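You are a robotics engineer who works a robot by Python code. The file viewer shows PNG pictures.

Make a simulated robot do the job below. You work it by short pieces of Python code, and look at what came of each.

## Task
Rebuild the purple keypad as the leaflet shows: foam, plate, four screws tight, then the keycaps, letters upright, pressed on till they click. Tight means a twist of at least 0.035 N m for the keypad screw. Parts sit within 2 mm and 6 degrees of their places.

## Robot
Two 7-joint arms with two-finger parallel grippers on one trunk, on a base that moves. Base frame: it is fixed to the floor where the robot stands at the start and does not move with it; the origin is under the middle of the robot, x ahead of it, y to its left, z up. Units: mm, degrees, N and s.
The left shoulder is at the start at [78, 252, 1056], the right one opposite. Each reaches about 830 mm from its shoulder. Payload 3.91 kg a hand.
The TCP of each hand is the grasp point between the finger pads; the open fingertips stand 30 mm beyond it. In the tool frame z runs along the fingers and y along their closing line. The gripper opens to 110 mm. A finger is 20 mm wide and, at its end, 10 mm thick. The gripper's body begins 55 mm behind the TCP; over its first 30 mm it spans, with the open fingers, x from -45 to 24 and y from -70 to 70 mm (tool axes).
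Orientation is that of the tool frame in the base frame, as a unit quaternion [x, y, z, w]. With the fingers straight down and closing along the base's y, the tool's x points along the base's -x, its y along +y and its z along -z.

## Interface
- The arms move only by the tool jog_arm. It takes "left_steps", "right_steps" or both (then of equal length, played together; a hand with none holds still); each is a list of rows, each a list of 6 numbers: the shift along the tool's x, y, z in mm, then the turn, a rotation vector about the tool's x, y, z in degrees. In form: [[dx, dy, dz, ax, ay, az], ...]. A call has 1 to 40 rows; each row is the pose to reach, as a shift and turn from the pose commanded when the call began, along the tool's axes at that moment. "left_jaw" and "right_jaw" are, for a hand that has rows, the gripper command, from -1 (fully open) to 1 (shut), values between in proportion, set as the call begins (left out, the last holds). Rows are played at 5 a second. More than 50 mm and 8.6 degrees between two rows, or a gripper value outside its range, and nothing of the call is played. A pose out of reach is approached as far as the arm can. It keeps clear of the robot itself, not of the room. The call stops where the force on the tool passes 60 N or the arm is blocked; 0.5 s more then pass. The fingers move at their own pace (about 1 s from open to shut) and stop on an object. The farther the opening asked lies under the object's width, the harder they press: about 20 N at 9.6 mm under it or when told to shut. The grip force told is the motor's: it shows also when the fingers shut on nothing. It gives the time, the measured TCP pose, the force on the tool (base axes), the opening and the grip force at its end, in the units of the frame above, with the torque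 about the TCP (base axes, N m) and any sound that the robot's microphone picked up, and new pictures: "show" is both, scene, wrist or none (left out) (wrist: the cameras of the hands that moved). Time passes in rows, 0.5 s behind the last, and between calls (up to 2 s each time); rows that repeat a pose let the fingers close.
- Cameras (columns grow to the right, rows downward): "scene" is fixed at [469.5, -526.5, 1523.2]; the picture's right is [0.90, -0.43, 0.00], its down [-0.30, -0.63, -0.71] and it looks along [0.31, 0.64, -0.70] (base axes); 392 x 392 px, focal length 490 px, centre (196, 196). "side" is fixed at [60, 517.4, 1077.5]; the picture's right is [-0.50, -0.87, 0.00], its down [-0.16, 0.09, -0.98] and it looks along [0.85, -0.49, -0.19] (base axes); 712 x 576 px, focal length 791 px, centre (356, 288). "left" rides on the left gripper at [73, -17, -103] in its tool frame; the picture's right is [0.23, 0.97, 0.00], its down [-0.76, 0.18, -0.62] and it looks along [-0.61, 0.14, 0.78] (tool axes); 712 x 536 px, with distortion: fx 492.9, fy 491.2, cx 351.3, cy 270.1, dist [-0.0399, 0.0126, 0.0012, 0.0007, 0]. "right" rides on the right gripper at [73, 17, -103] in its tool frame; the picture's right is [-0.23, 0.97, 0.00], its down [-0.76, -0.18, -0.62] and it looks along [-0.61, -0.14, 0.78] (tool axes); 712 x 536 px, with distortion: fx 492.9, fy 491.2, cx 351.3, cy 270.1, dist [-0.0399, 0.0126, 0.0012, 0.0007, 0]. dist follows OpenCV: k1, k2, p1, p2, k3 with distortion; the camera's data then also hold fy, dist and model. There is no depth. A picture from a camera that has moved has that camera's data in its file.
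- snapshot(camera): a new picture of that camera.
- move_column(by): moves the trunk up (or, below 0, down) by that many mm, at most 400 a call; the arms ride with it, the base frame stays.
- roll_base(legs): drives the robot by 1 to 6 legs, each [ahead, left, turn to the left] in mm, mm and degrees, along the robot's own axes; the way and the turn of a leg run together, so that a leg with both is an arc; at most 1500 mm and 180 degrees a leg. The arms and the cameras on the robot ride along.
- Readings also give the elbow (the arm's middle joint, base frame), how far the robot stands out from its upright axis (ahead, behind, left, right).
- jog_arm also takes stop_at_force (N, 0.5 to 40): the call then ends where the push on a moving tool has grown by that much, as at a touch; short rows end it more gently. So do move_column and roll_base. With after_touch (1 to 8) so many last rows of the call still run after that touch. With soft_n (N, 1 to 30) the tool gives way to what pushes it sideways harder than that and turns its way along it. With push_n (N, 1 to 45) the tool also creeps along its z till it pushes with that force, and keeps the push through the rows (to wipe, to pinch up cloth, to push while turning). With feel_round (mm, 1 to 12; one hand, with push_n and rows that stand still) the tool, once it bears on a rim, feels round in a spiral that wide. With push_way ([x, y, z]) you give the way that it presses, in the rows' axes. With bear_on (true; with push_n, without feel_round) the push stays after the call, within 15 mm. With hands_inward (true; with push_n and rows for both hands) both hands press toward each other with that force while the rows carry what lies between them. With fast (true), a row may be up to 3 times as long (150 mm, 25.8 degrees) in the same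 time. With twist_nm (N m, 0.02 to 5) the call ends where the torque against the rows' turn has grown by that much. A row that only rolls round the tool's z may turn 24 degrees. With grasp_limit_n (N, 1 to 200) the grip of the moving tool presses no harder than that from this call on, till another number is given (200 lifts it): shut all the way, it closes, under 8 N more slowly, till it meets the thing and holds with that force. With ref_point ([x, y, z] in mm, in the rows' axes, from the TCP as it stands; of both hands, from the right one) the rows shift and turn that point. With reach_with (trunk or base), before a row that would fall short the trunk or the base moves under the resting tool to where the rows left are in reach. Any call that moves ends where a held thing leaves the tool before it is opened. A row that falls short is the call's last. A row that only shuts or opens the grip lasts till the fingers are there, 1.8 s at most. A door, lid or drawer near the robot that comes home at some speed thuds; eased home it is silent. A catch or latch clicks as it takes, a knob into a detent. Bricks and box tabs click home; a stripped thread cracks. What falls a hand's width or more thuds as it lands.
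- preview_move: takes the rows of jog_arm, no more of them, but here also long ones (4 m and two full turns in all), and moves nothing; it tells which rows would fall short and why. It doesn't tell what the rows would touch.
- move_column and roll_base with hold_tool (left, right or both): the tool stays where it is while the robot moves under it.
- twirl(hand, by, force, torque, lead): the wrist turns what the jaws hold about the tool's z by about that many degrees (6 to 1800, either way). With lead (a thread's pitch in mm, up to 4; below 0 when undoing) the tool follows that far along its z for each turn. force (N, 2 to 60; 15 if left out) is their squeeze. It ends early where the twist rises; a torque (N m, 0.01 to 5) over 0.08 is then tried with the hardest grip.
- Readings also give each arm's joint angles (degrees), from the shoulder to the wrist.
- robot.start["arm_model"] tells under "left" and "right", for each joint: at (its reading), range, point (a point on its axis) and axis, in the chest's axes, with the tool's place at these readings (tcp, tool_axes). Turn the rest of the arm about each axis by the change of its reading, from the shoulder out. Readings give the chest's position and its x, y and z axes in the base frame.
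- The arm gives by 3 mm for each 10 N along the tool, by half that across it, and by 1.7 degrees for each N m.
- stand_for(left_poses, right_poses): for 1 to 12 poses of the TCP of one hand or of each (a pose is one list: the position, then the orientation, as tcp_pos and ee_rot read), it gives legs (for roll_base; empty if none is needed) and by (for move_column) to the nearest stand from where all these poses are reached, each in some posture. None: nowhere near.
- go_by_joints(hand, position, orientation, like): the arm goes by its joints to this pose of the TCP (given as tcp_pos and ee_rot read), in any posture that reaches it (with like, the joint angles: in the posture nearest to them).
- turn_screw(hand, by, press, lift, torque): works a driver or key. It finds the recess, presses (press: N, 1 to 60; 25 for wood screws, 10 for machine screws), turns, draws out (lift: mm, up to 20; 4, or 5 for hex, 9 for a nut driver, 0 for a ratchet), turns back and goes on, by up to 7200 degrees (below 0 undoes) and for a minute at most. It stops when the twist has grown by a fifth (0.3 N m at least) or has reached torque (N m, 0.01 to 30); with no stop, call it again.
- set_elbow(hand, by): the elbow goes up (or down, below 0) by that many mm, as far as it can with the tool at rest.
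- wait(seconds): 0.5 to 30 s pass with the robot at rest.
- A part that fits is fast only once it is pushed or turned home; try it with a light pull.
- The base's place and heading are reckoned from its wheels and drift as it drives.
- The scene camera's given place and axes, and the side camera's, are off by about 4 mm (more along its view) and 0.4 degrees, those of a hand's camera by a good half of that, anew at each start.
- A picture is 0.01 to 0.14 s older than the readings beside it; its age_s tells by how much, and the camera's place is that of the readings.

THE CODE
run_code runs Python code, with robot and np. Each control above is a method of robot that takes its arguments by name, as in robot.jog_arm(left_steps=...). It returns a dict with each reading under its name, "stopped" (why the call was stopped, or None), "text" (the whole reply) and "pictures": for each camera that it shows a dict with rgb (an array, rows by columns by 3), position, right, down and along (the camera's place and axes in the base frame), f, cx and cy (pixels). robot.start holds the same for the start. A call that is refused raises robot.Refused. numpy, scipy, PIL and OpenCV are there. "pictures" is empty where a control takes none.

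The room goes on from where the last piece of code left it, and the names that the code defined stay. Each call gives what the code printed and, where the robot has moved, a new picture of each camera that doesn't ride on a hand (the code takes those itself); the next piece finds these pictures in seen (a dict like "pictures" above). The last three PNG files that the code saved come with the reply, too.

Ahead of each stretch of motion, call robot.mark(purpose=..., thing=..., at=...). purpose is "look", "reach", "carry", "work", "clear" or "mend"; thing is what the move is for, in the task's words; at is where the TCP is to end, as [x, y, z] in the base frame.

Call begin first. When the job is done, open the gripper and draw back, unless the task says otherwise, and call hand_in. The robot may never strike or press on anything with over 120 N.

Request:
begin()

```text
The code runs in /workdir/runs/start0.
time_s: 0.0
left_tcp_pos: [512.3, 177.2, 1058.3]
left_ee_rot: [0.0, 1.0, 0.0, 0.0]
left_force: [0.1, -0.3, -0.1]
left_torque: [-0.02, 0.0, 0.02]
left_opening: 110.1
left_grasp_force: 0.0
left_joint angles: [146.3, 36.0, -89.9, 94.0, 110.5, -102.4, 60.4]
left_elbow: [339.3, 421.9, 1173.1]
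right_tcp_pos: [402.8, -156.9, 1057.8]
right_ee_rot: [0.001, 1.0, 0.0, -0.001]
right_force: [0.9, 0.3, 0.5]
right_torque: [0.0, -0.01, 0.0]
right_opening: 110.1
right_grasp_force: 0.1
right_joint angles: [134.3, 37.8, -67.6, 116.3, -67.2, 111.5, -95.2]
right_elbow: [350.4, -434.9, 1124.9]
trunk travel left (down, up): [-319.0, 196.0]
robot x, y, heading: [2.6, -2.5, 0.0]
stands out: [563.0, 313.0, 489.0, 507.0]
chest position: [62.0, -0.1, 1067.2]
chest axes: [[0.8424, 0.0, -0.5388], [0.0, 1.0, 0.0], [0.5388, 0.0, 0.8424]]
at 0 s; pictures: scene, side
```

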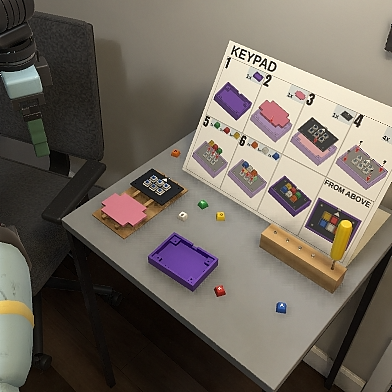

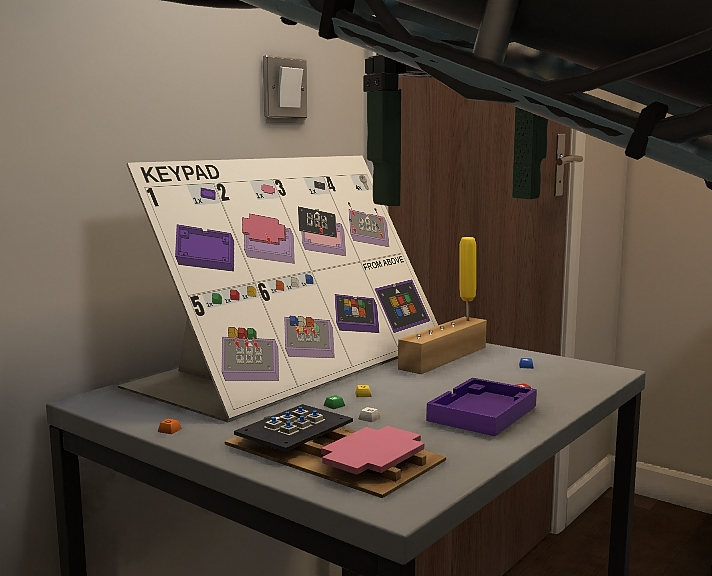

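```python
from PIL import Image
import cv2, os
print(robot.start.keys())
print(robot.start['arm_model'])
P={}
for c in ['scene','side','left','right']:
    r=robot.snapshot(camera=c)
    p=r['pictures'][c]; P[c]=p
    print(c,{k:v for k,v in p.items() if k!='rgb'})
def save(a,name,scale=1,box=None):
    im=Image.fromarray(np.asarray(a,dtype=np.uint8))
    if box: im=im.crop(box)
    if scale!=1: im=im.resize((int(im.width*scale),int(im.height*scale)),Image.LANCZOS)
    im.save(name)
save(P['scene']['rgb'],'scene.png',3)
save(P['left']['rgb'],'l.png')
save(P['right']['rgb'],'r.png')
```

```text
dict_keys(['stopped', 'text', 'time_s', 'left_tcp_pos', 'left_ee_rot', 'left_force', 'left_torque', 'left_opening', 'left_grasp_force', 'left_joint angles', 'left_elbow', 'right_tcp_pos', 'right_ee_rot', 'right_force', 'right_torque', 'right_opening', 'right_grasp_force', 'right_joint angles', 'right_elbow', 'trunk travel left (down, up)', 'robot x, y, heading', 'stands out', 'chest position', 'chest axes', 'pictures', 'arm_model'])
{'left': {'at': [146.3, 35.95, -89.87, 94.04, 110.46, -102.38, 60.37], 'range': [[-66.0, 170.0], [-23.0, 147.0], [-147.0, 147.0], [2.0, 144.0], [-164.0, 164.0], [-115.0, 115.0], [-172.0, 172.0]], 'point': [[20.0, 182.0, 0.0], [20.0, 252.0, 0.0], [64.8, 310.6, 67.2], [179.2, 423.1, 238.8], [222.0, 355.5, 303.4], [282.8, 178.2, 395.5], [312.4, 178.2, 349.2]], 'axis': [[0.0, -1.0, 0.0], [-0.832, 0.0, 0.5548], [-0.4491, -0.5871, -0.6735], [0.8327, -0.0019, -0.5537], [-0.2913, 0.8489, -0.441], [-0.7322, -0.4945, -0.4682], [-0.5388, 0.0001, 0.8424]], 'slides': [False, False, False, False, False, False, False], 'tcp': [385.2, 178.2, 235.4], 'tool_axes': [[-0.8424, -0.0002, -0.5388], [-0.0001, 1.0, -0.0002], [0.5388, -0.0001, -0.8424]]}, 'right': {'at': [134.31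, 37.79, -67.6, 116.31, -67.23, 111.49, -95.23], 'range': [[-66.0, 170.0], [-23.0, 147.0], [-147.0, 147.0], [2.0, 144.0], [-164.0, 164.0], [-115.0, 115.0], [-172.0, 172.0]], 'point': [[20.0, -182.0, 0.0], [20.0, -252.0, 0.0], [76.5, -313.2, 55.1], [212.4, -434.0, 203.8], [217.1, -349.7, 262.3], [190.8, -156.1, 336.4], [220.4, -156.1, 290.0]], 'axis': [[0.0, -1.0, 0.0], [0.6985, 0.0, -0.7156], [0.5656, -0.6127, 0.552], [-0.8129, -0.3011, 0.4986], [-0.1259, 0.9266, 0.3544], [-0.839, 0.0912, -0.5364], [0.5387, 0.0001, -0.8425]], 'slides': [False, False, False, False, False, False, False], 'tcp': [293.1, -156.1, 176.3], 'tool_axes': [[-0.8425, 0.0001, -0.5387], [0.0001, 1.0, 0.0001], [0.5387, 0.0001, -0.8425]]}}
scene {'position': array([ 469.5, -526.5, 1523.2]), 'right': array([ 0.9021, -0.4316,  0.    ]), 'down': array([-0.302 , -0.6311, -0.7145]), 'along': array([ 0.3084,  0.6445, -0.6997]), 'f': 489.9, 'cx': 196.0, 'cy': 196.0, 'age_s': 0.126}
side {'position': array([  60. ,  517.4, 1077.5]), 'right': array([-0.498 , -0.8672,  0.    ]), 'down': array([-0.1632,  0.0937, -0.9821]), 'along': array([ 0.8517, -0.4891, -0.1882]), 'f': 791.3, 'cx': 356.0, 'cy': 288.0, 'age_s': 0.116}
left {'position': array([ 440.6,  161.6, 1160.3]), 'right': array([-2.270e-01,  9.739e-01, -5.000e-04]), 'down': array([0.7621, 0.1779, 0.6225]), 'along': array([ 0.6064,  0.141 , -0.7826]), 'f': 492.9, 'cx': 351.3, 'cy': 270.1, 'fy': 491.2, 'dist': array([-0.0399,  0.0126,  0.0012,  0.0007,  0.    ]), 'model': 'radial', 'age_s': 0.102}
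right {'position': array([ 329. , -137.8, 1159.3]), 'right': array([0.2262, 0.9741, 0.    ]), 'down': array([ 0.7626, -0.1772,  0.6221]), 'along': array([ 0.6059, -0.1407, -0.7829]), 'f': 492.9, 'cx': 351.3, 'cy': 270.1, 'fy': 491.2, 'dist': array([-0.0399,  0.0126,  0.0012,  0.0007,  0.    ]), 'model': 'radial', 'age_s': 0.114}
at 0 s; pictures: scene.png, l.png, r.png
```

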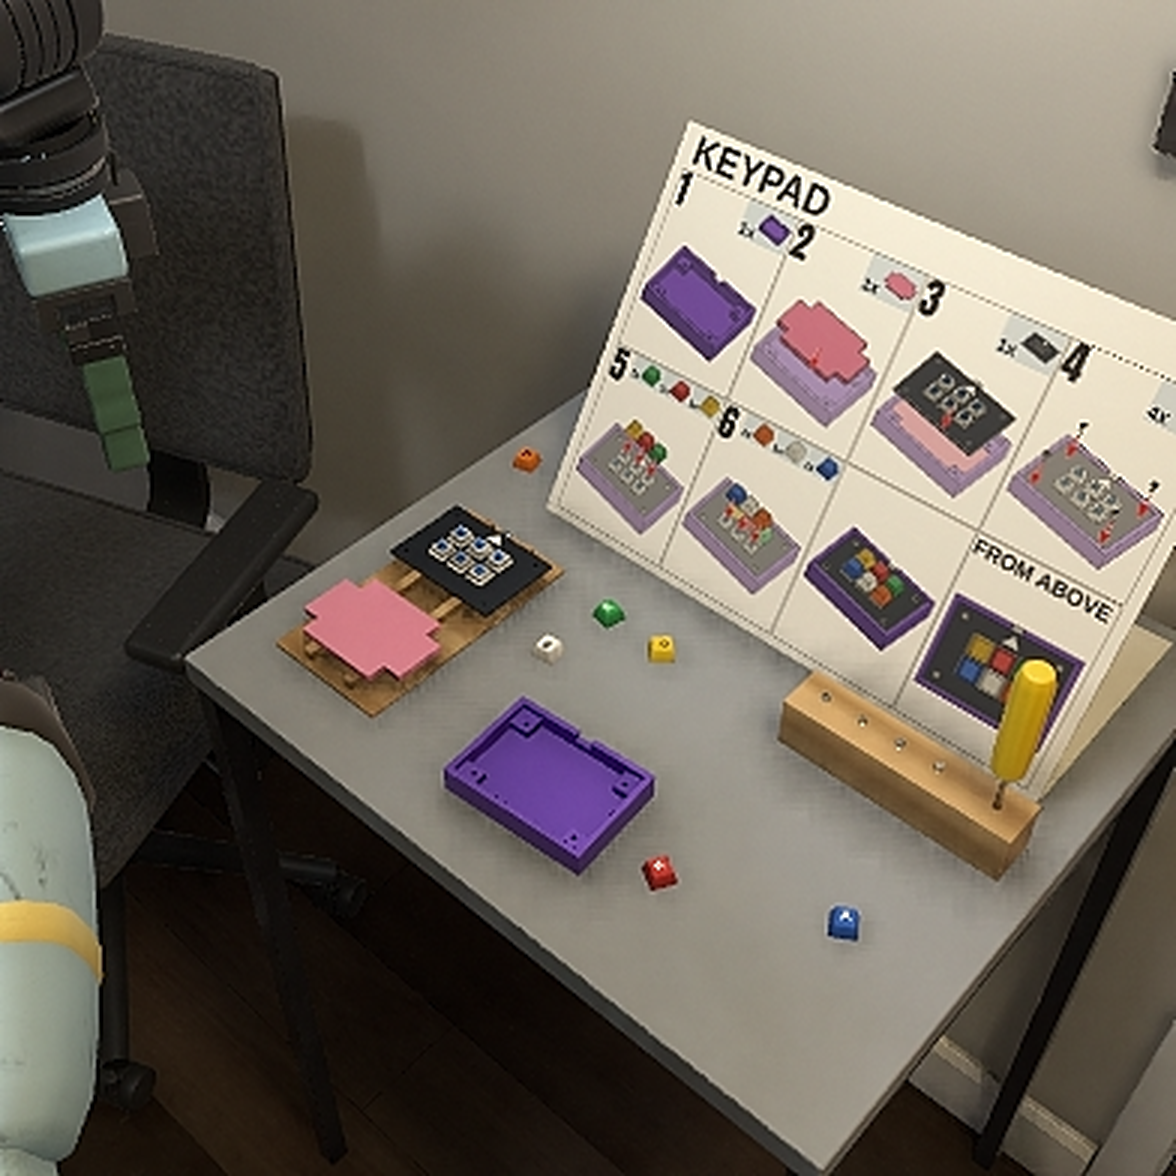

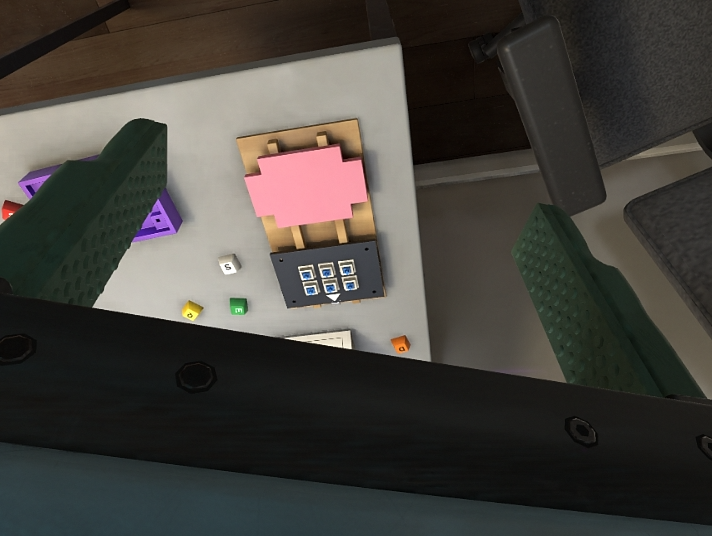

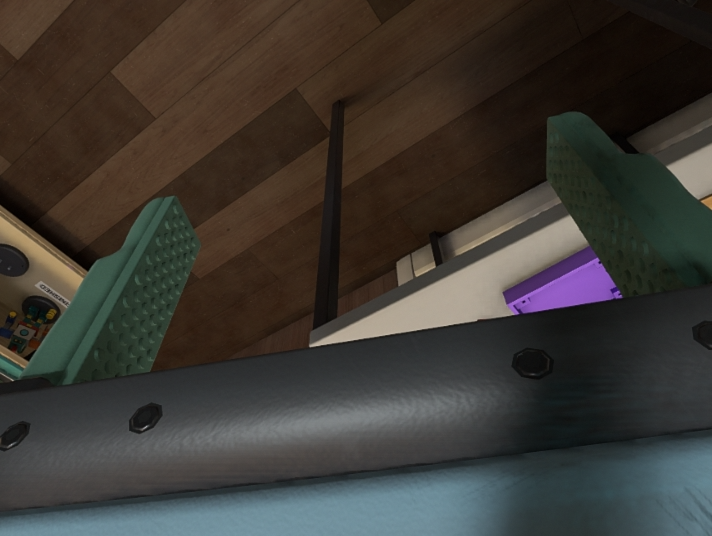

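```python
save(P['side']['rgb'],'a.png',4,(120,145,450,420))
save(P['side']['rgb'],'b.png',3.5,(200,220,570,510))
save(P['scene']['rgb'],'c.png',6,(175,35,392,270))
```

```text
at 0 s; pictures: a.png, b.png, c.png
```

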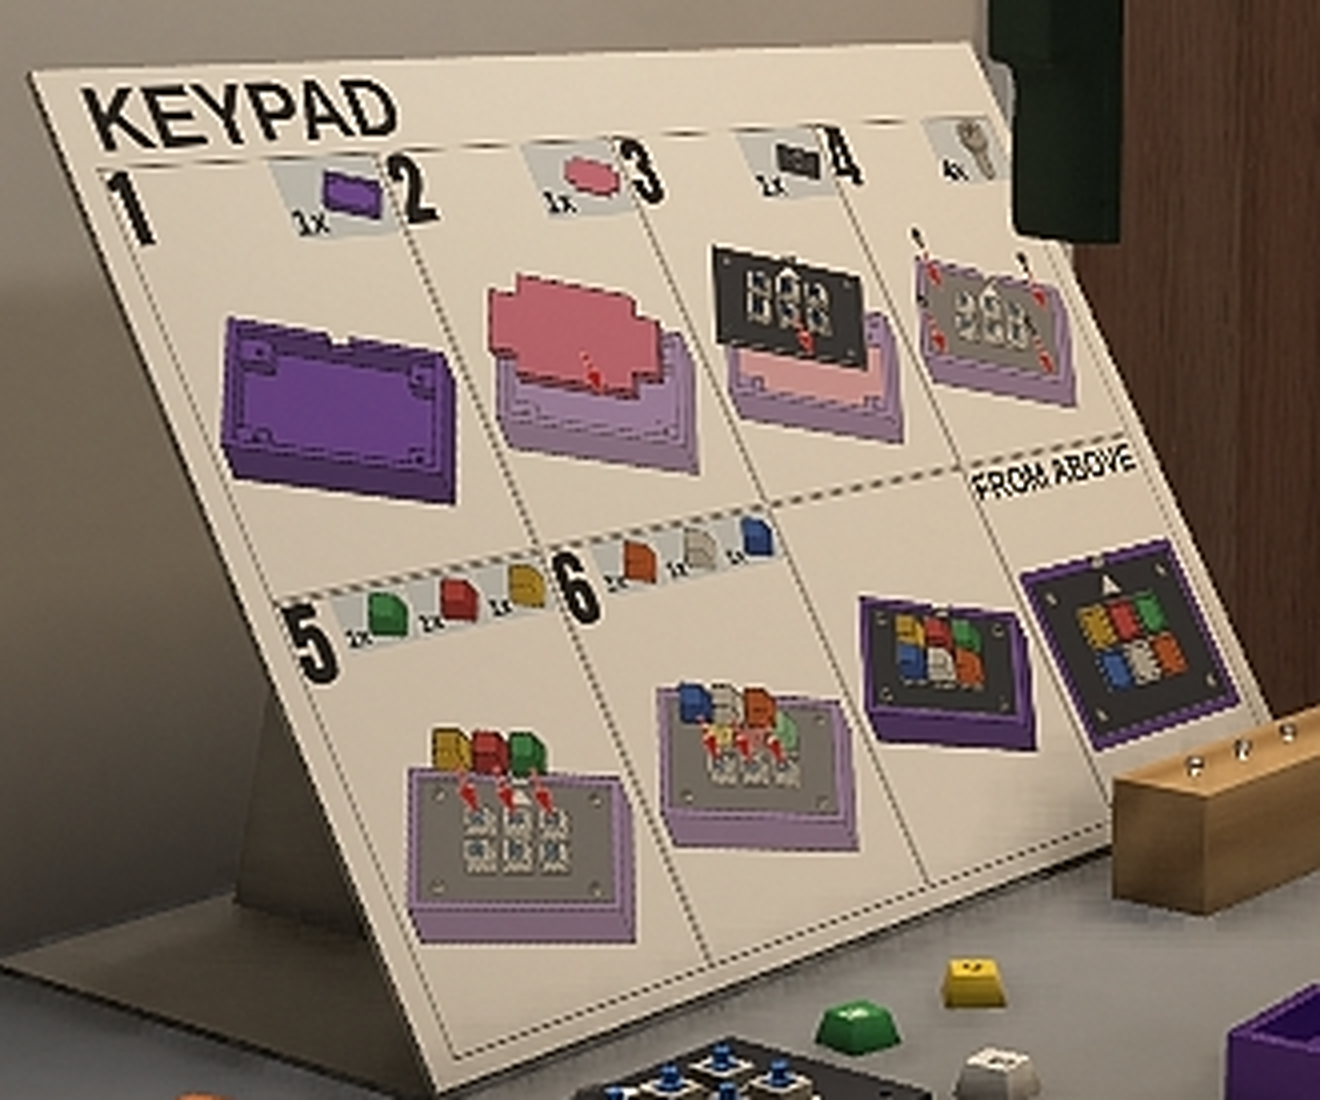

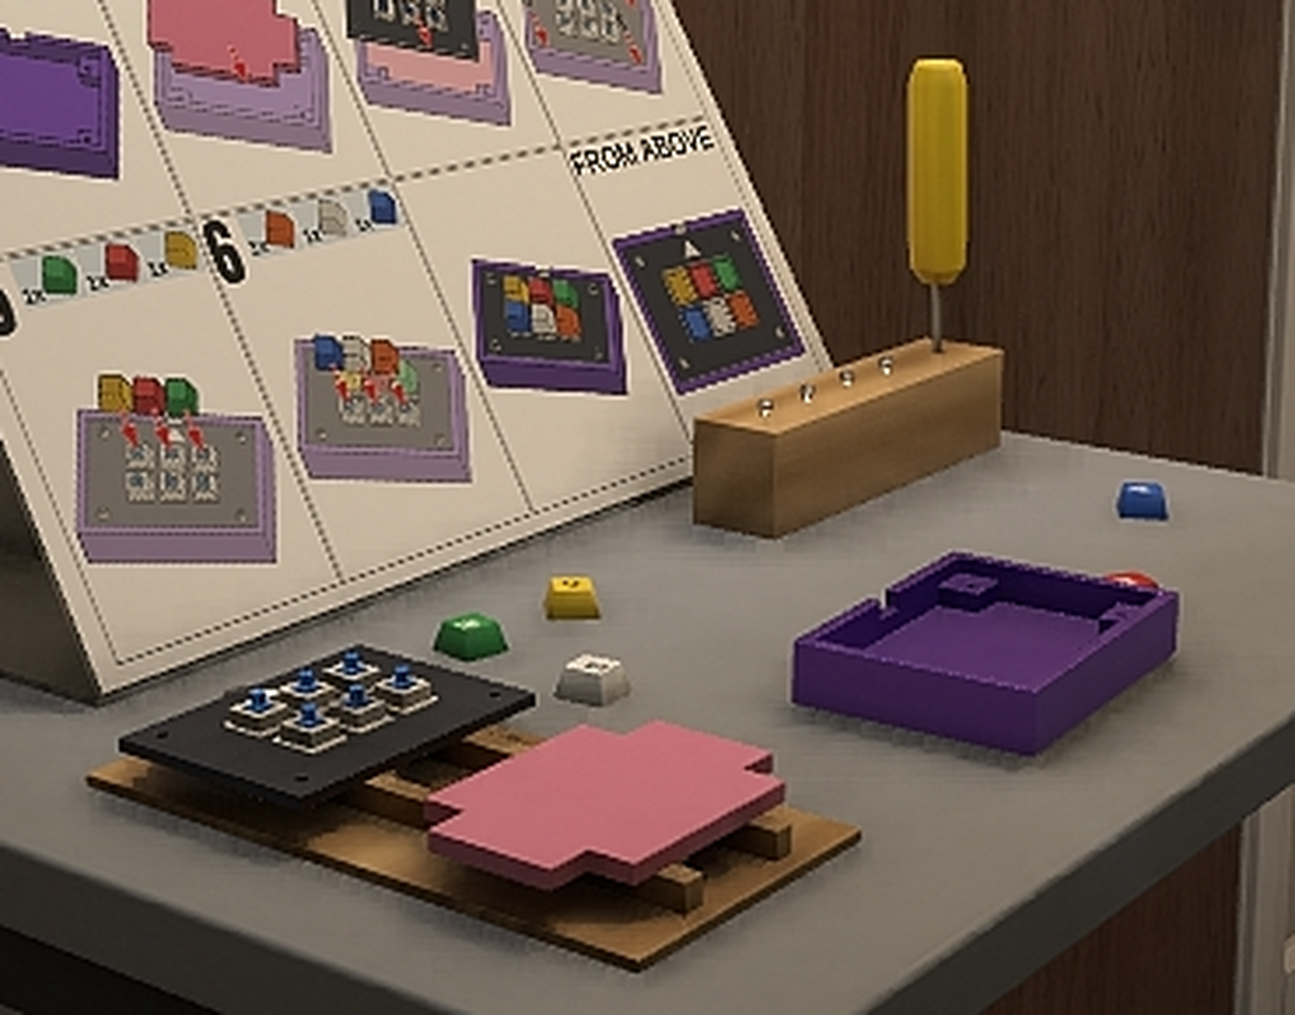

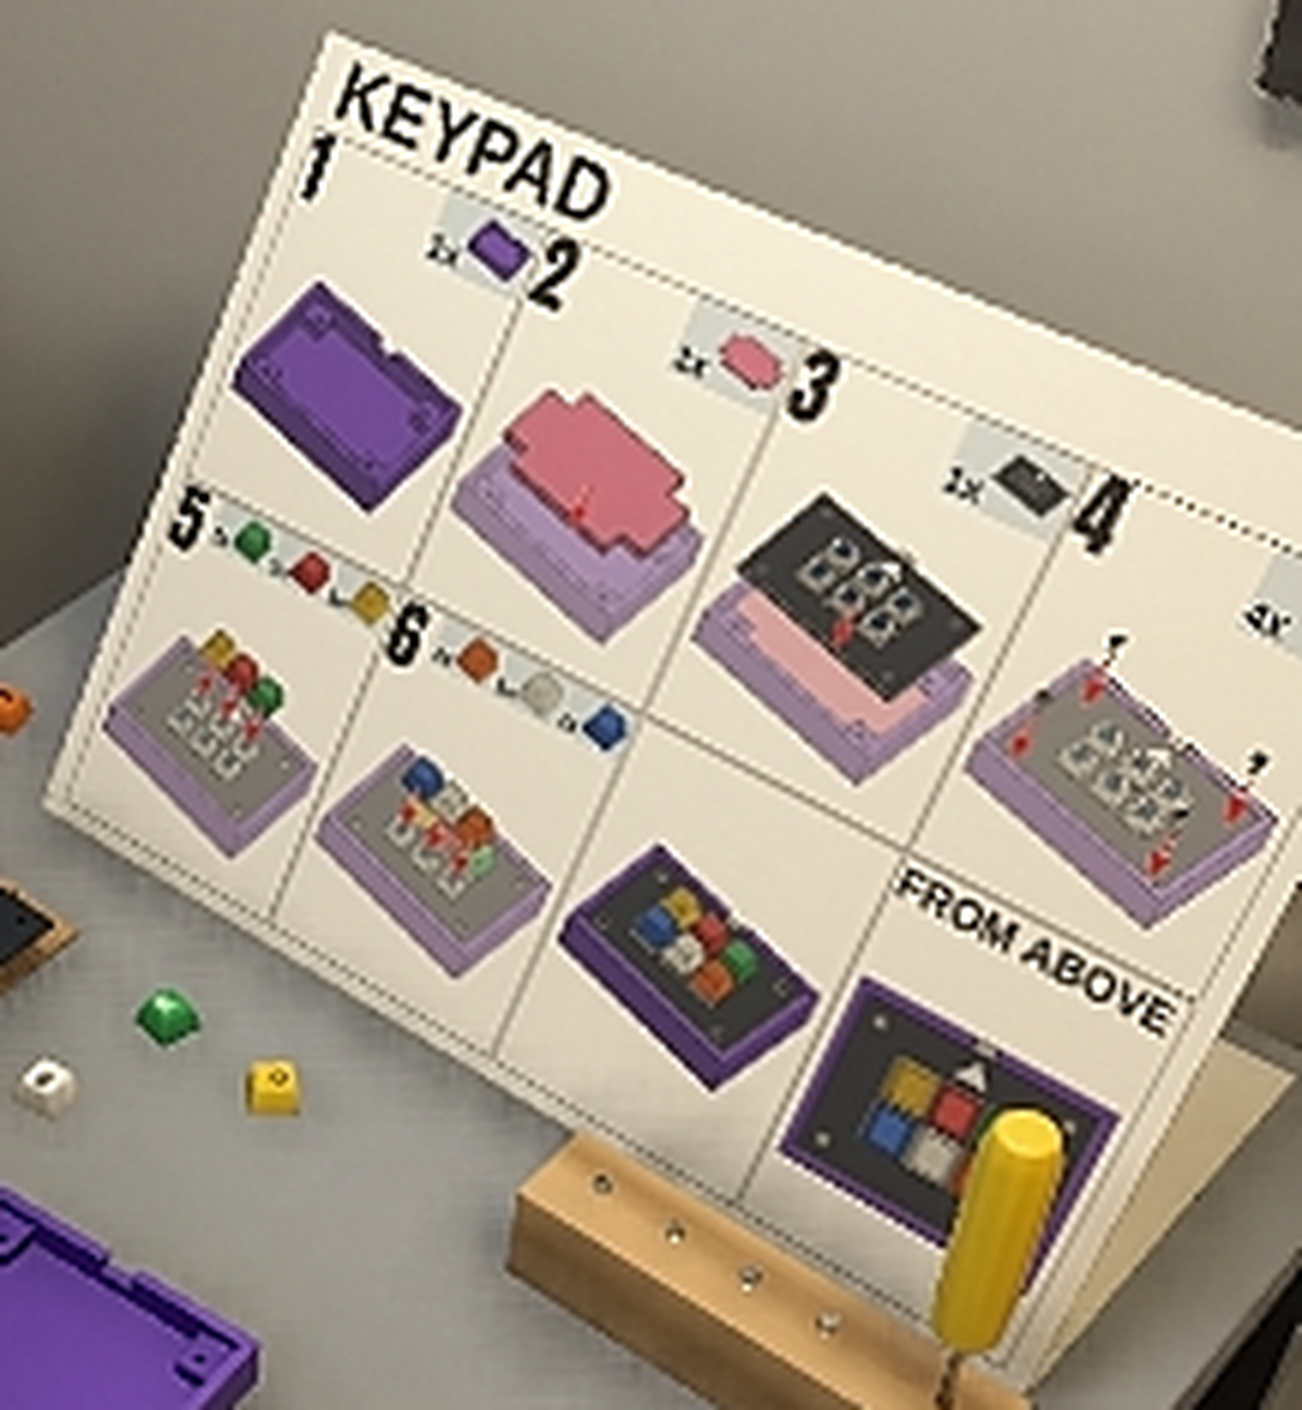

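```python
from scipy.spatial.transform import Rotation as Rot
from PIL import ImageDraw
def K_of(p): return np.array([[p['f'],0,p['cx']],[0,p.get('fy',p['f']),p['cy']],[0,0,1.]])
def Rc(p):
    R=np.array([p['right'],p['down'],p['along']],float)
    u,s,vt=np.linalg.svd(R); return u@vt
def ray(p,uv):
    d=np.array(p.get('dist',np.zeros(5)),float)
    n=cv2.undistortPoints(np.array([[uv]],float),K_of(p),d)[0,0]
    v=Rc(p).T@np.array([n[0],n[1],1]); return np.array(p['position'],float),v/np.linalg.norm(v)
def proj(p,X):
    X=np.atleast_2d(np.array(X,float)); Y=(X-p['position'])@Rc(p).T
    d=np.array(p.get('dist',np.zeros(5)),float)
    return cv2.projectPoints(Y,np.zeros(3),np.zeros(3),K_of(p),d)[0][:,0]
def onz(p,uv,z):
    o,v=ray(p,uv); return o+v*(z-o[2])/v[2]
def tri(obs):
    A=np.zeros((3,3));b=np.zeros(3);rs=[]
    for p,uv in obs:
        o,v=ray(p,uv);M=np.eye(3)-np.outer(v,v);A+=M;b+=M@o;rs.append((o,M))
    X=np.linalg.solve(A,b); return X,[round(float(np.linalg.norm(M@(X-o))),1) for o,M in rs]
def grid(a,name,box,scale,step=10,pts=None,gamma=None):
    a=np.asarray(a,dtype=np.uint8)
    if gamma: a=(255*(a/255.)**gamma).astype(np.uint8)
    im=Image.fromarray(a).crop(box); im=im.resize((int(im.width*scale),int(im.height*scale)),Image.BICUBIC)
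    d=ImageDraw.Draw(im)
    for x in range((box[0]+step-1)//step*step,box[2],step):
        X=(x-box[0]+.5)*scale; d.line([(X,0),(X,8)],fill=(255,255,0)); d.text((X+2,8),str(x),fill=(255,255,0))
        for y in range((box[1]+step-1)//step*step,box[3],step):
            Y=(y-box[1]+.5)*scale; d.ellipse([X-1,Y-1,X+1,Y+1],fill=(0,255,255))
    for y in range((box[1]+step-1)//step*step,box[3],step):
        Y=(y-box[1]+.5)*scale; d.line([(0,Y),(8,Y)],fill=(255,255,0)); d.text((10,Y-4),str(y),fill=(255,255,0))
    if pts is not None:
        for u,v in pts:
            X=(u-box[0]+.5)*scale;Y=(v-box[1]+.5)*scale
            d.line([(X-5,Y),(X+5,Y)],fill=(0,255,0)); d.line([(X,Y-5),(X,Y+5)],fill=(0,255,0))
    im.save(name)
np.set_printoptions(precision=2,suppress=True,linewidth=150)
def avg(cam,n=6):
    ps=[robot.snapshot(camera=cam)['pictures'][cam] for _ in range(n)]
    p=dict(ps[-1]); p['rgb']=np.mean([np.asarray(q['rgb'],float) for q in ps],0); return p
P0={c:avg(c) for c in ['scene','side','left','right']}
grid(P0['scene']['rgb'],'a.png',(85,140,245,305),8)
grid(P0['side']['rgb'],'b.png',(215,365,555,505),4.5)
grid(P0['left']['rgb'],'c.png',(170,110,420,360),5)
```

```text
at 0 s; pictures: a.png, b.png, c.png
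```

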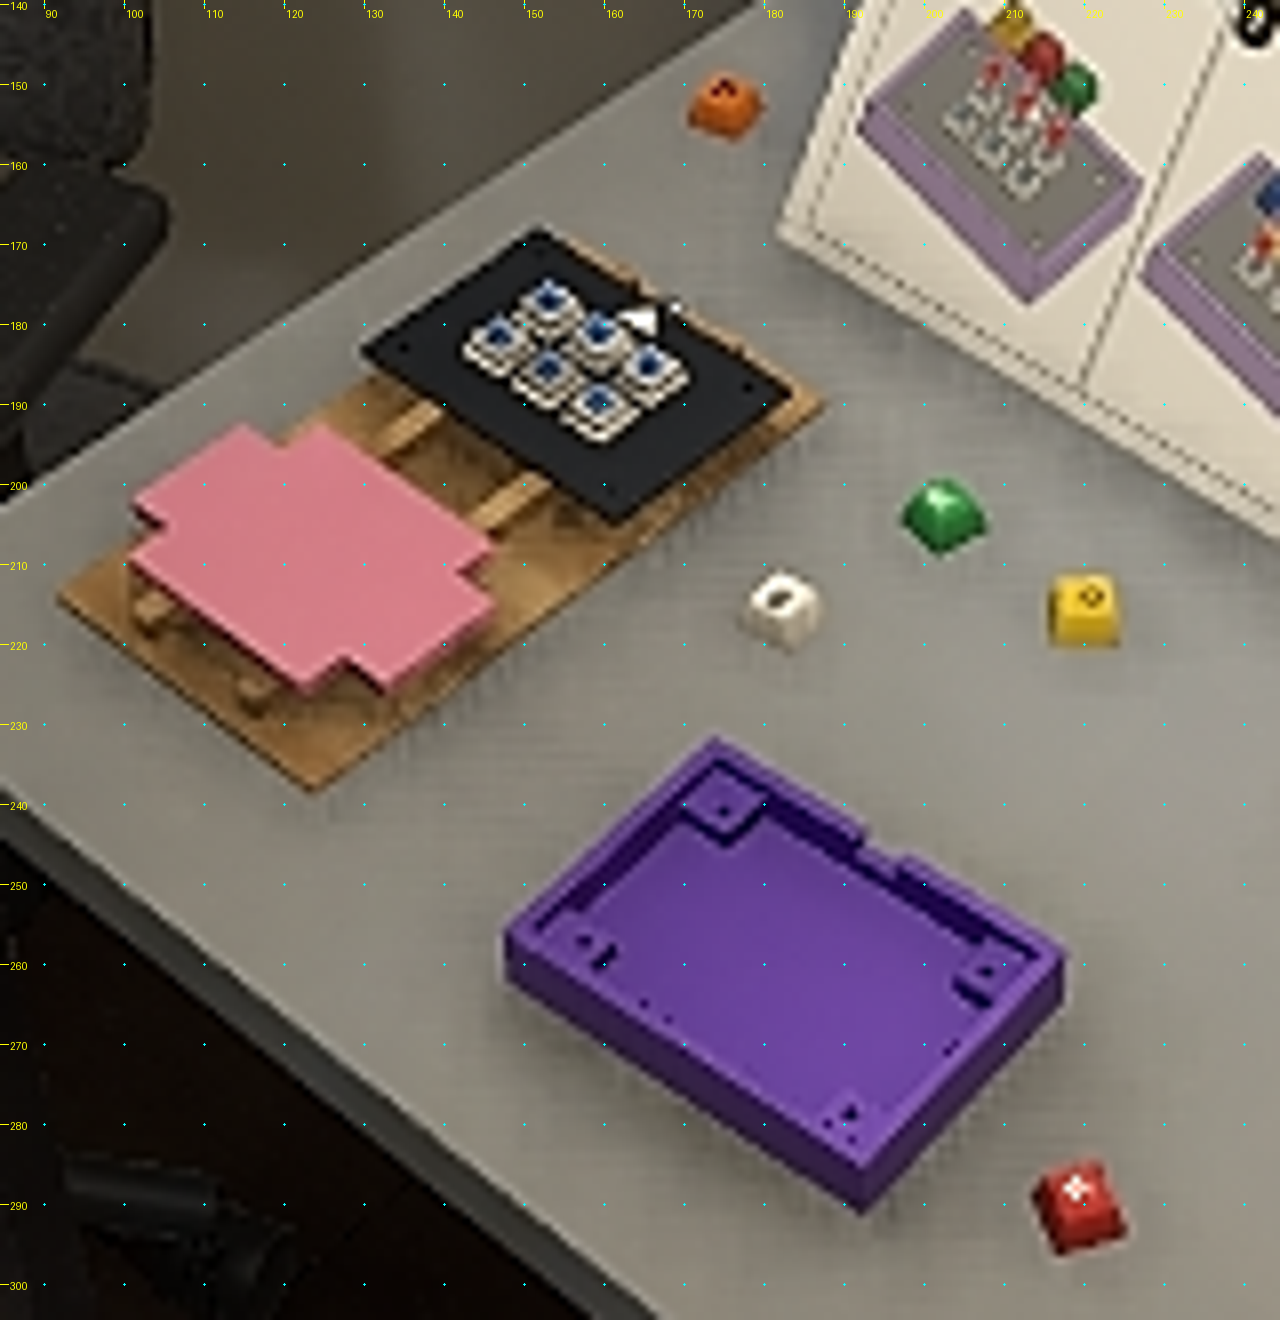

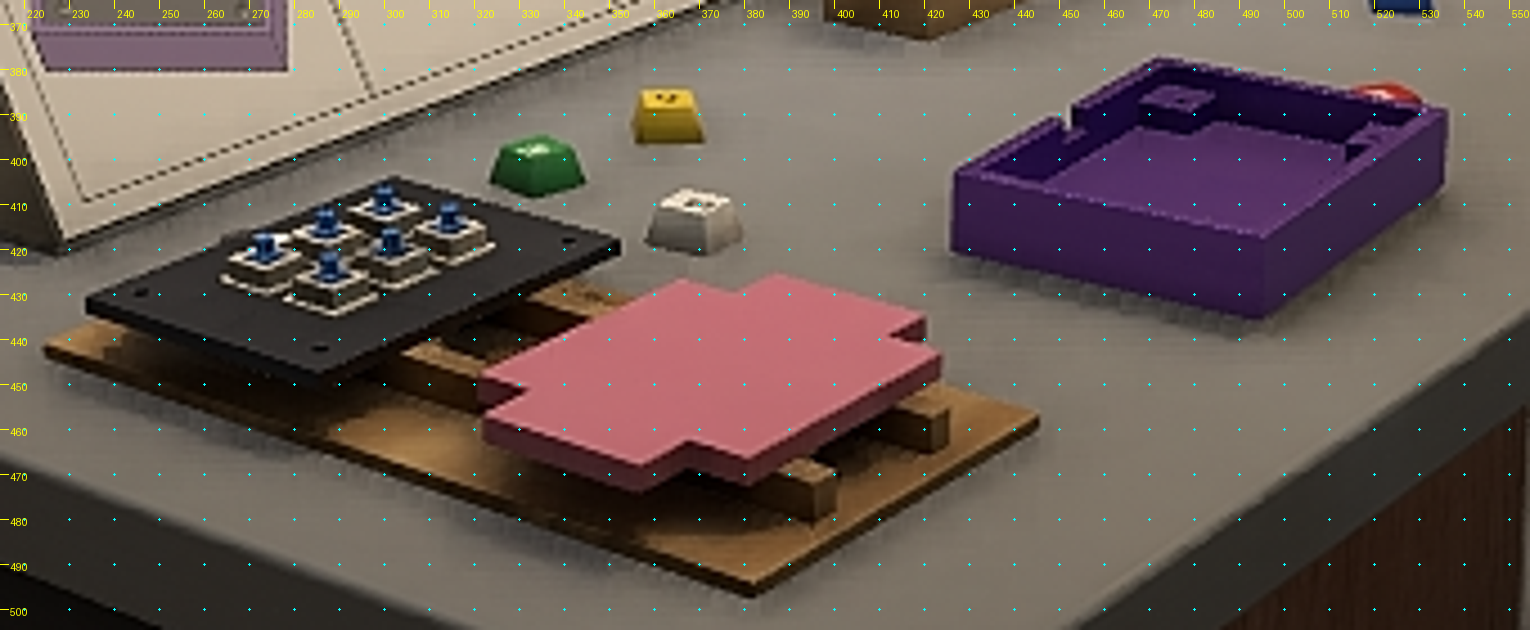

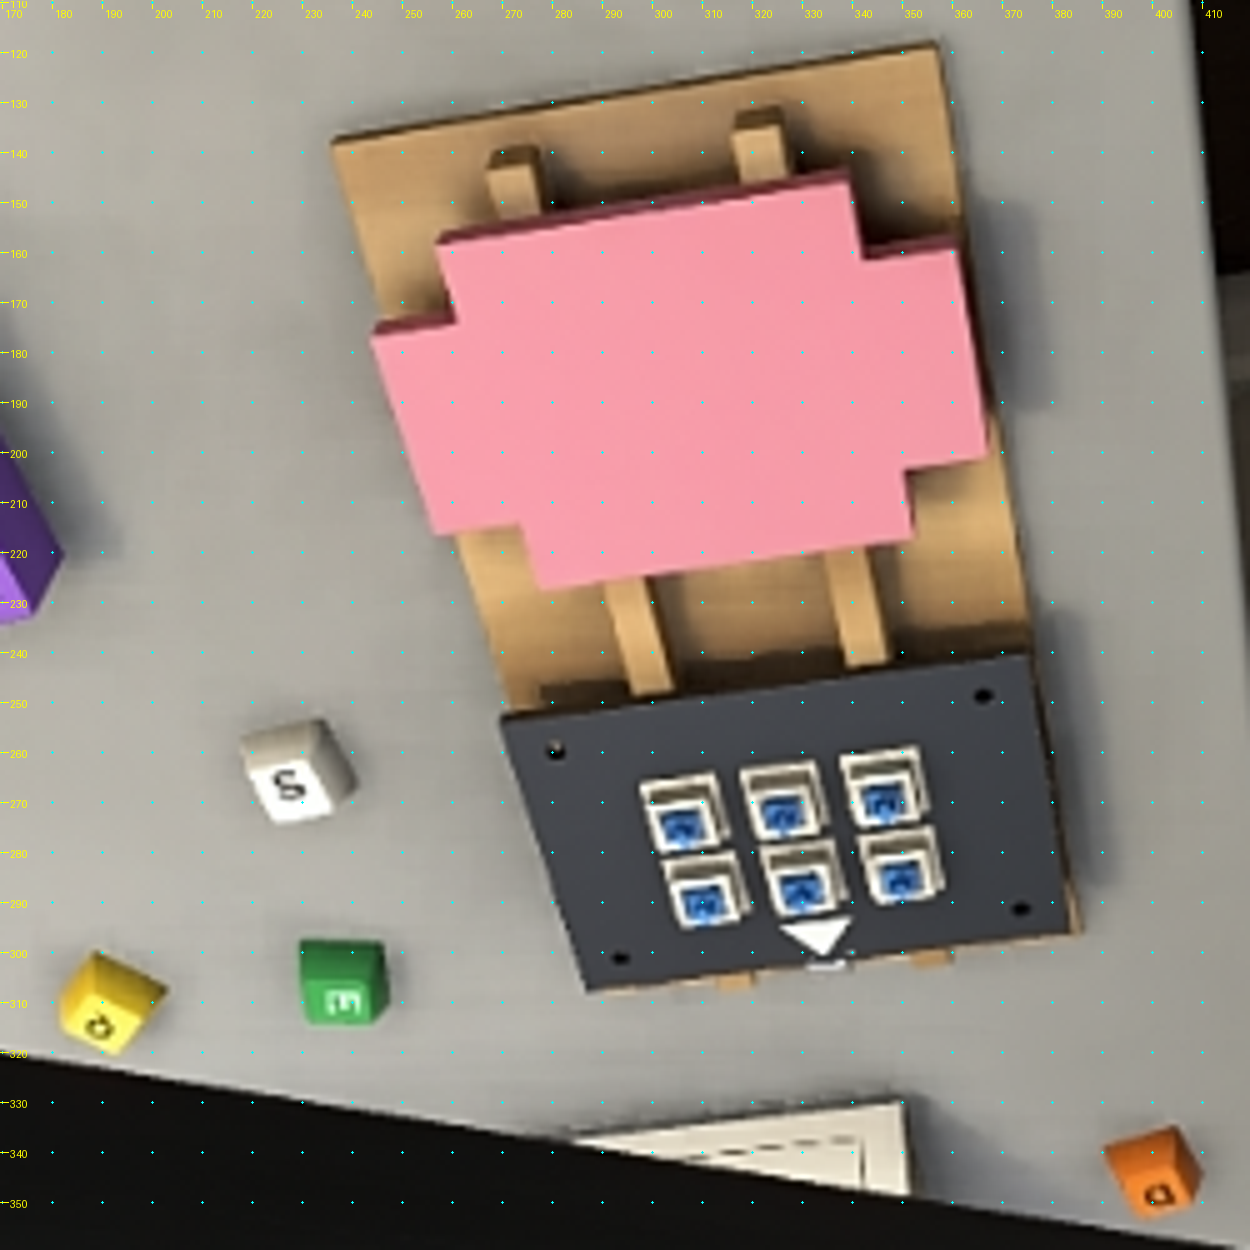

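```python
def Z(box,s): return lambda X,Y:(X/s+box[0]-.5,Y/s+box[1]-.5)
a=Z((85,140),8); b=Z((215,365),4.5); c=Z((170,110),5)
obs={
'pl_nl':dict(scene=a(360,348),side=b(318,373),left=c(1029,654)),
'pl_fl':dict(scene=a(539,227),side=b(85,298),left=c(1070,932)),
'pl_fr':dict(scene=a(793,391),side=b(395,176),left=c(587,993)),
'pl_nr':dict(scene=a(614,520),side=b(621,239),left=c(500,718)),
'h_nl':dict(scene=a(404,348),side=b(320,349),left=c(983,695)),
'h_fl':dict(side=b(141,292),left=c(1021,909)),
'h_fr':dict(scene=a(748,386),left=c(620,958)),
'h_nr':dict(scene=a(611,490),side=b(569,241),left=c(556,751)),
'f1':dict(scene=a(128,555),side=b(745,457),left=c(849,181)),
'f2':dict(scene=a(133,499),side=b(640,465),left=c(956,249)),
'f3':dict(scene=a(241,423),side=b(483,416),left=c(988,457)),
'f4':dict(scene=a(320,424),side=b(478,373),left=c(913,538)),
'f5':dict(scene=a(496,545),side=b(683,279),left=c(540,590)),
'f6':dict(scene=a(496,603),side=b(778,273),left=c(435,535)),
'f7':dict(scene=a(387,686),side=b(926,315),left=c(371,337)),
'f8':dict(scene=a(303,686),side=b(942,354),left=c(437,244)),
'b_nl':dict(scene=a(56,595),side=b(752,585),left=c(937,45)),
'b_nr':dict(scene=a(313,790),side=b(1040,415),left=c(331,142)),
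'c_nl':dict(scene=a(503,931),side=b(1267,236)),
'c_fl':dict(scene=a(715,736),side=b(953,171)),
'c_fr':dict(scene=a(1066,953),side=b(1158,57)),
'c_nr':dict(scene=a(862,1172),side=b(1448,108)),
'c_nl_b':dict(scene=a(506,975),side=b(1265,319)),
'S':dict(scene=a(780,597),side=b(695,202),left=c(289,786)),
'E':dict(scene=a(941,497),side=b(537,147),left=c(343,1002)),
'Q':dict(scene=a(1090,596),side=b(667,97),left=c(99,1027)),
'D':dict(scene=a(724,89),left=c(1159,1195)),
}
T={}
for k,o in obs.items():
    X,e=tri([(P0[cn],uv) for cn,uv in o.items()]); T[k]=X; print(k,X,e)
grid(P0['scene']['rgb'],'a.png',(250,210,370,325),9)
grid(P0['side']['rgb'],'b.png',(385,225,555,385),7)
grid(P0['left']['rgb'],'c.png',(0,140,200,260),6)
```

```text
pl_nl [676.87 237.59 802.41] [2.1, 0.8, 2.9]
pl_fl [738.88 262.63 802.42] [1.9, 0.6, 2.5]
pl_fr [775.53 172.72 802.45] [2.5, 1.1, 3.5]
pl_nr [713.03 147.77 802.28] [1.7, 1.2, 2.7]
h_nl [687.45 232.06 802.67] [2.0, 0.7, 2.7]
h_fl [736.89 251.75 802.59] [1.4, 1.4]
h_fr [765.4  178.9  802.68] [2.3, 2.3]
h_nr [717.12 158.56 802.57] [2.4, 1.1, 3.3]
f1 [596.01 187.42 804.09] [1.9, 1.2, 3.0]
f2 [603.28 206.15 804.07] [1.8, 1.4, 3.1]
f3 [638.02 220.69 804.42] [2.1, 1.3, 3.2]
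f4 [656.68 211.97 804.39] [2.1, 0.9, 3.0]
f5 [681.87 150.78 804.09] [1.8, 1.7, 3.4]
f6 [674.47 131.68 804.21] [2.0, 1.8, 3.6]
f7 [639.79 117.29 803.53] [1.7, 2.0, 3.5]
f8 [621.09 126.08 803.42] [1.7, 1.9, 3.4]
b_nl [577.68 197.14 788.25] [2.0, 1.3, 3.1]
b_nr [614.92 105.96 788.23] [1.7, 2.0, 3.5]
c_nl [634.75  28.77 806.4 ] [0.6, 0.6]
c_fl [704.    63.46 806.15] [0.0, 0.0]
c_fr [750.52 -32.55 806.01] [0.1, 0.1]
c_nr [681.84 -67.49 806.22] [0.1, 0.1]
c_nl_b [634.2   29.75 788.07] [1.3, 1.3]
S [743.32 110.68 795.  ] [1.8, 1.2, 2.9]
E [795.98 124.99 795.69] [1.8, 1.8, 3.5]
Q [815.05  76.8  795.19] [2.0, 1.7, 3.4]
D [812.38 302.63 797.43] [2.1, 2.1]
at 0 s; pictures: a.png, b.png, c.png
```

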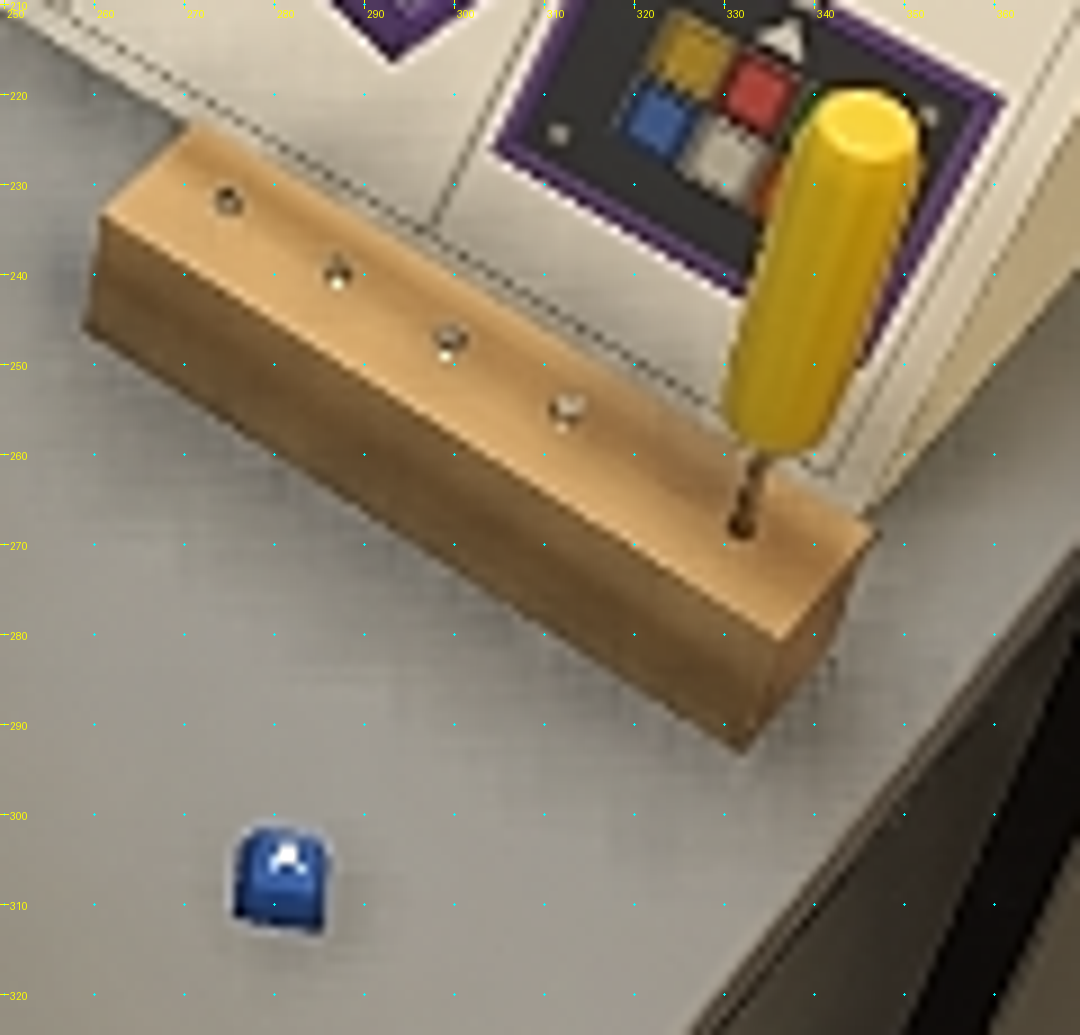

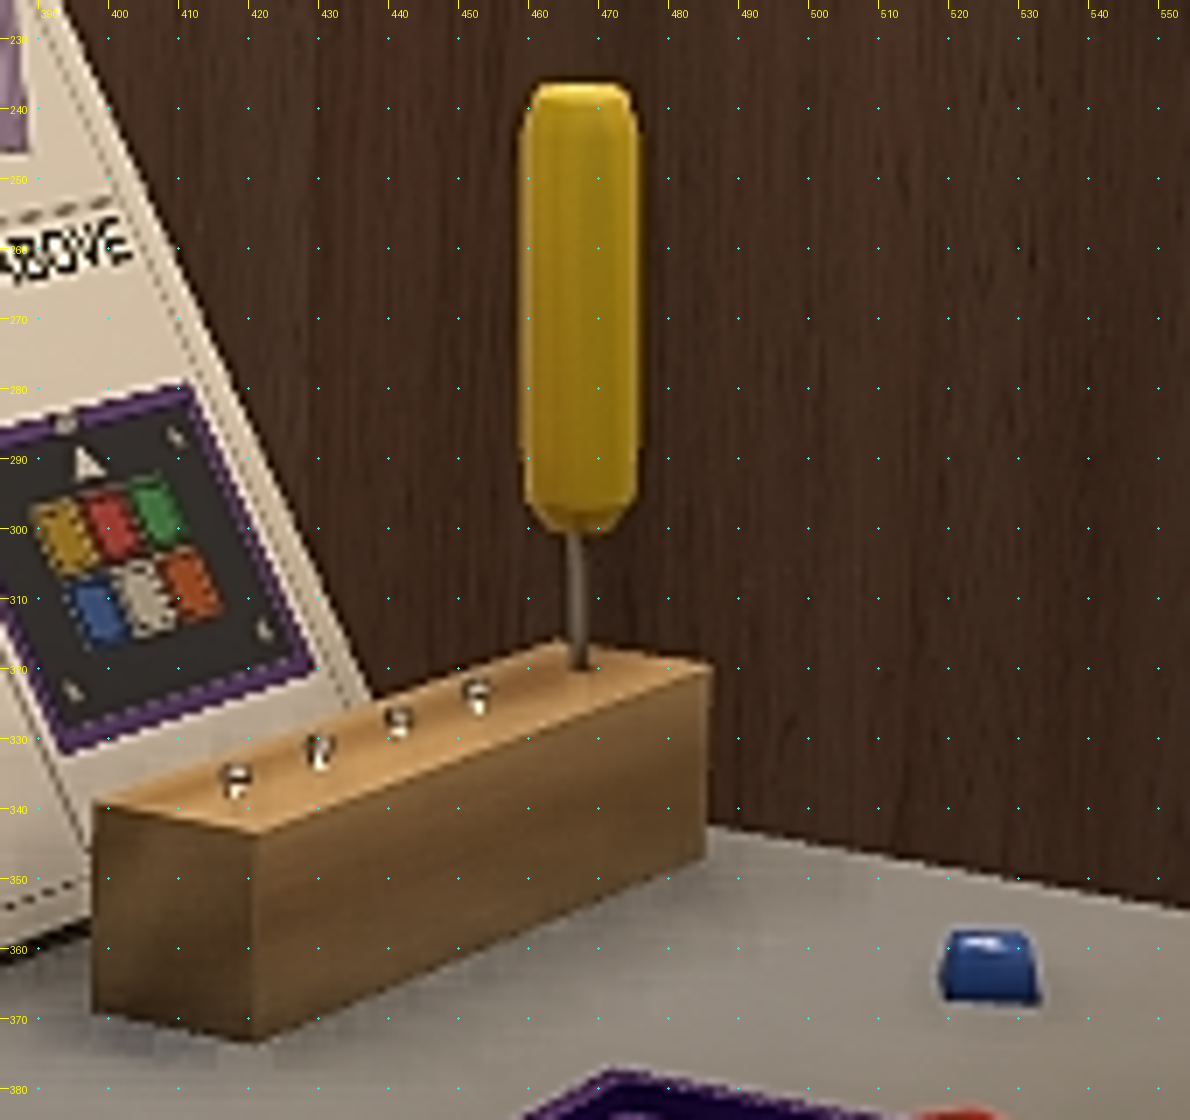

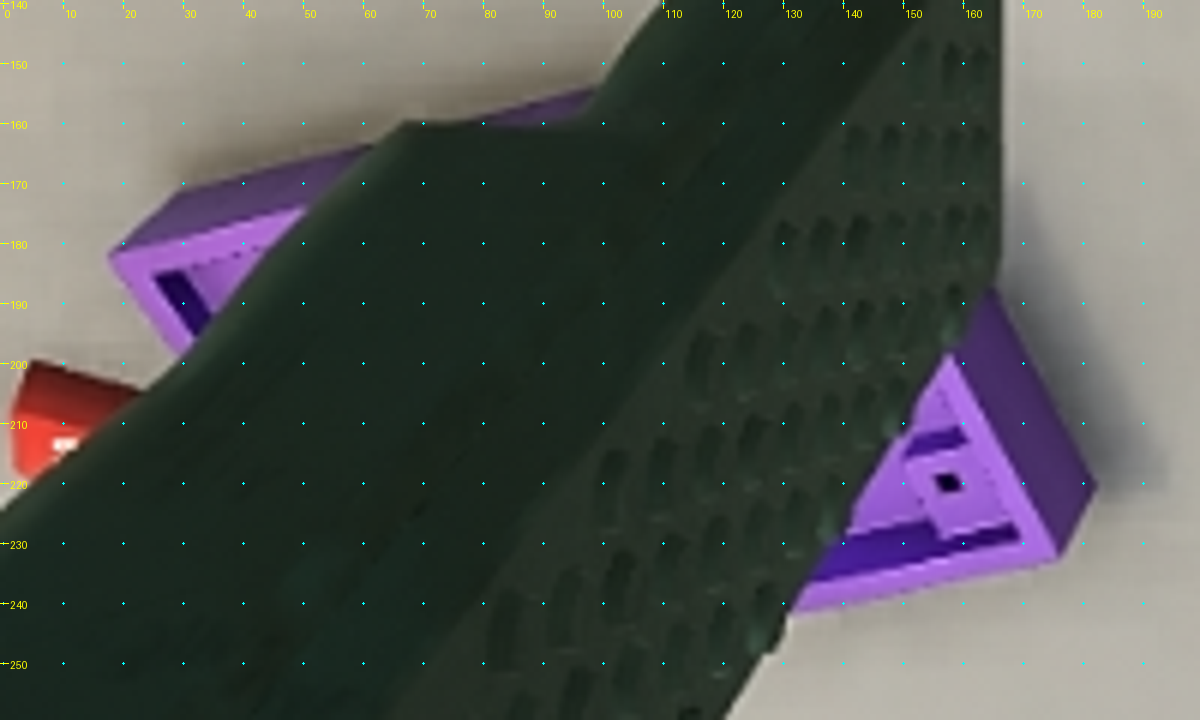

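```python
a=Z((250,210),9); b=Z((385,225),7); c=Z((0,140),6)
obs.update({
's1':dict(scene=a(229,199),side=b(236,770)),
's2':dict(scene=a(338,269),side=b(320,741)),
's3':dict(scene=a(450,338),side=b(399,712)),
's4':dict(scene=a(567,406),side=b(477,686)),
'drv_hole':dict(scene=a(741,526),side=b(580,667)),
'drv_top':dict(scene=a(864,124),side=b(581,91)),
'blk_nl':dict(scene=a(101,213),side=b(255,834)),
'blk_nr':dict(scene=a(779,642),side=b(713,666)),
'blk_fl':dict(scene=a(199,117),side=b(92,802)),
'blk_fr':dict(scene=a(881,531),side=b(556,639)),
'blk_nlb':dict(scene=a(84,327),side=b(253,1045)),
'blk_nrb':dict(scene=a(743,755),side=b(708,856)),
'A':dict(scene=a(286,857),side=b(985,941)),
})
obs['c_nr']['left']=c(106,256); obs['c_fl']['left']=c(1060,558)
for k,o in obs.items():
    X,e=tri([(P0[cn],uv) for cn,uv in o.items()]); T[k]=X
    if k[0] in 'sdAc' or k[:3]=='blk': print(k,X,e)
for n,o in dict(t_nl=((62,219),(406,536)),t_nr=((273,388),(645,371)),lf_tl=((229,40),(127,162)),lf_bl=((181.5,168),(229,418))).items():
    print(n,tri([(P0['scene'],o[0]),(P0['side'],o[1])]))
print('t_fl',onz(P0['side'],(47,405),785.5))
print('W',onz(P0['scene'],(219,287.5),795))
grid(P0['right']['rgb'],'a.png',(480,180,712,340),5)
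for st in [[0,1,0,0]]:
    print(robot.stand_for(left_poses=[[812,302,820,0,1,0,0],[640,170,830,0,1,0,0],[693,-2,830,0,1,0,0]],right_poses=[[693,-2,950,0,1,0,0],[880,-170,950,0,1,0,0],[780,-190,820,0,1,0,0]]))
```

```text
c_nl [634.75  28.77 806.4 ] [0.6, 0.6]
c_fl [705.44  65.11 806.17] [1.7, 2.2, 3.7]
c_fr [750.52 -32.55 806.01] [0.1, 0.1]
c_nr [683.98 -65.25 805.33] [2.2, 3.1, 4.9]
c_nl_b [634.2   29.75 788.07] [1.3, 1.3]
s1 [868.1  -38.14 829.8 ] [0.3, 0.3]
s2 [878.27 -64.02 829.73] [0.4, 0.4]
s3 [888.55 -89.5  830.  ] [0.5, 0.5]
s4 [ 898.96 -115.04  830.31] [0.1, 0.1]
drv_hole [ 914.67 -152.33  826.5 ] [0.0, 0.0]
drv_top [ 915.98 -150.23  941.44] [0.5, 0.5]
blk_nl [844.64 -26.31 824.75] [0.3, 0.3]
blk_nr [ 904.68 -177.81  825.83] [0.1, 0.1]
blk_fl [877.08 -12.6  825.32] [0.1, 0.1]
blk_fr [ 938.98 -164.97  826.  ] [0.1, 0.1]
blk_nlb [844.49 -25.98 786.37] [0.3, 0.3]
blk_nrb [ 905.19 -177.89  786.9 ] [0.7, 0.7]
A [ 806.77 -162.93  795.57] [0.5, 0.5]
t_nl (array([516.93, 212.32, 783.44]), [0.6, 0.6])
t_nr (array([ 716.89, -280.28,  786.27]), [2.4, 2.4])
lf_tl (array([ 939.55,  298.62, 1048.32]), [2.0, 2.0])
lf_bl (array([801.41, 243.45, 791.3 ]), [0.2, 0.2])
t_fl [955.07 397.76 785.5 ]
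W [726.77 -83.9  795.  ]
{'stopped': None, 'text': 'legs: [[300.0, 0.0, 0.0]]\nby: 0.0', 'legs': [[300.0, 0.0, 0.0]], 'by': 0.0, 'pictures': {}}
at 0 s; pictures: scene, side, a.png
```

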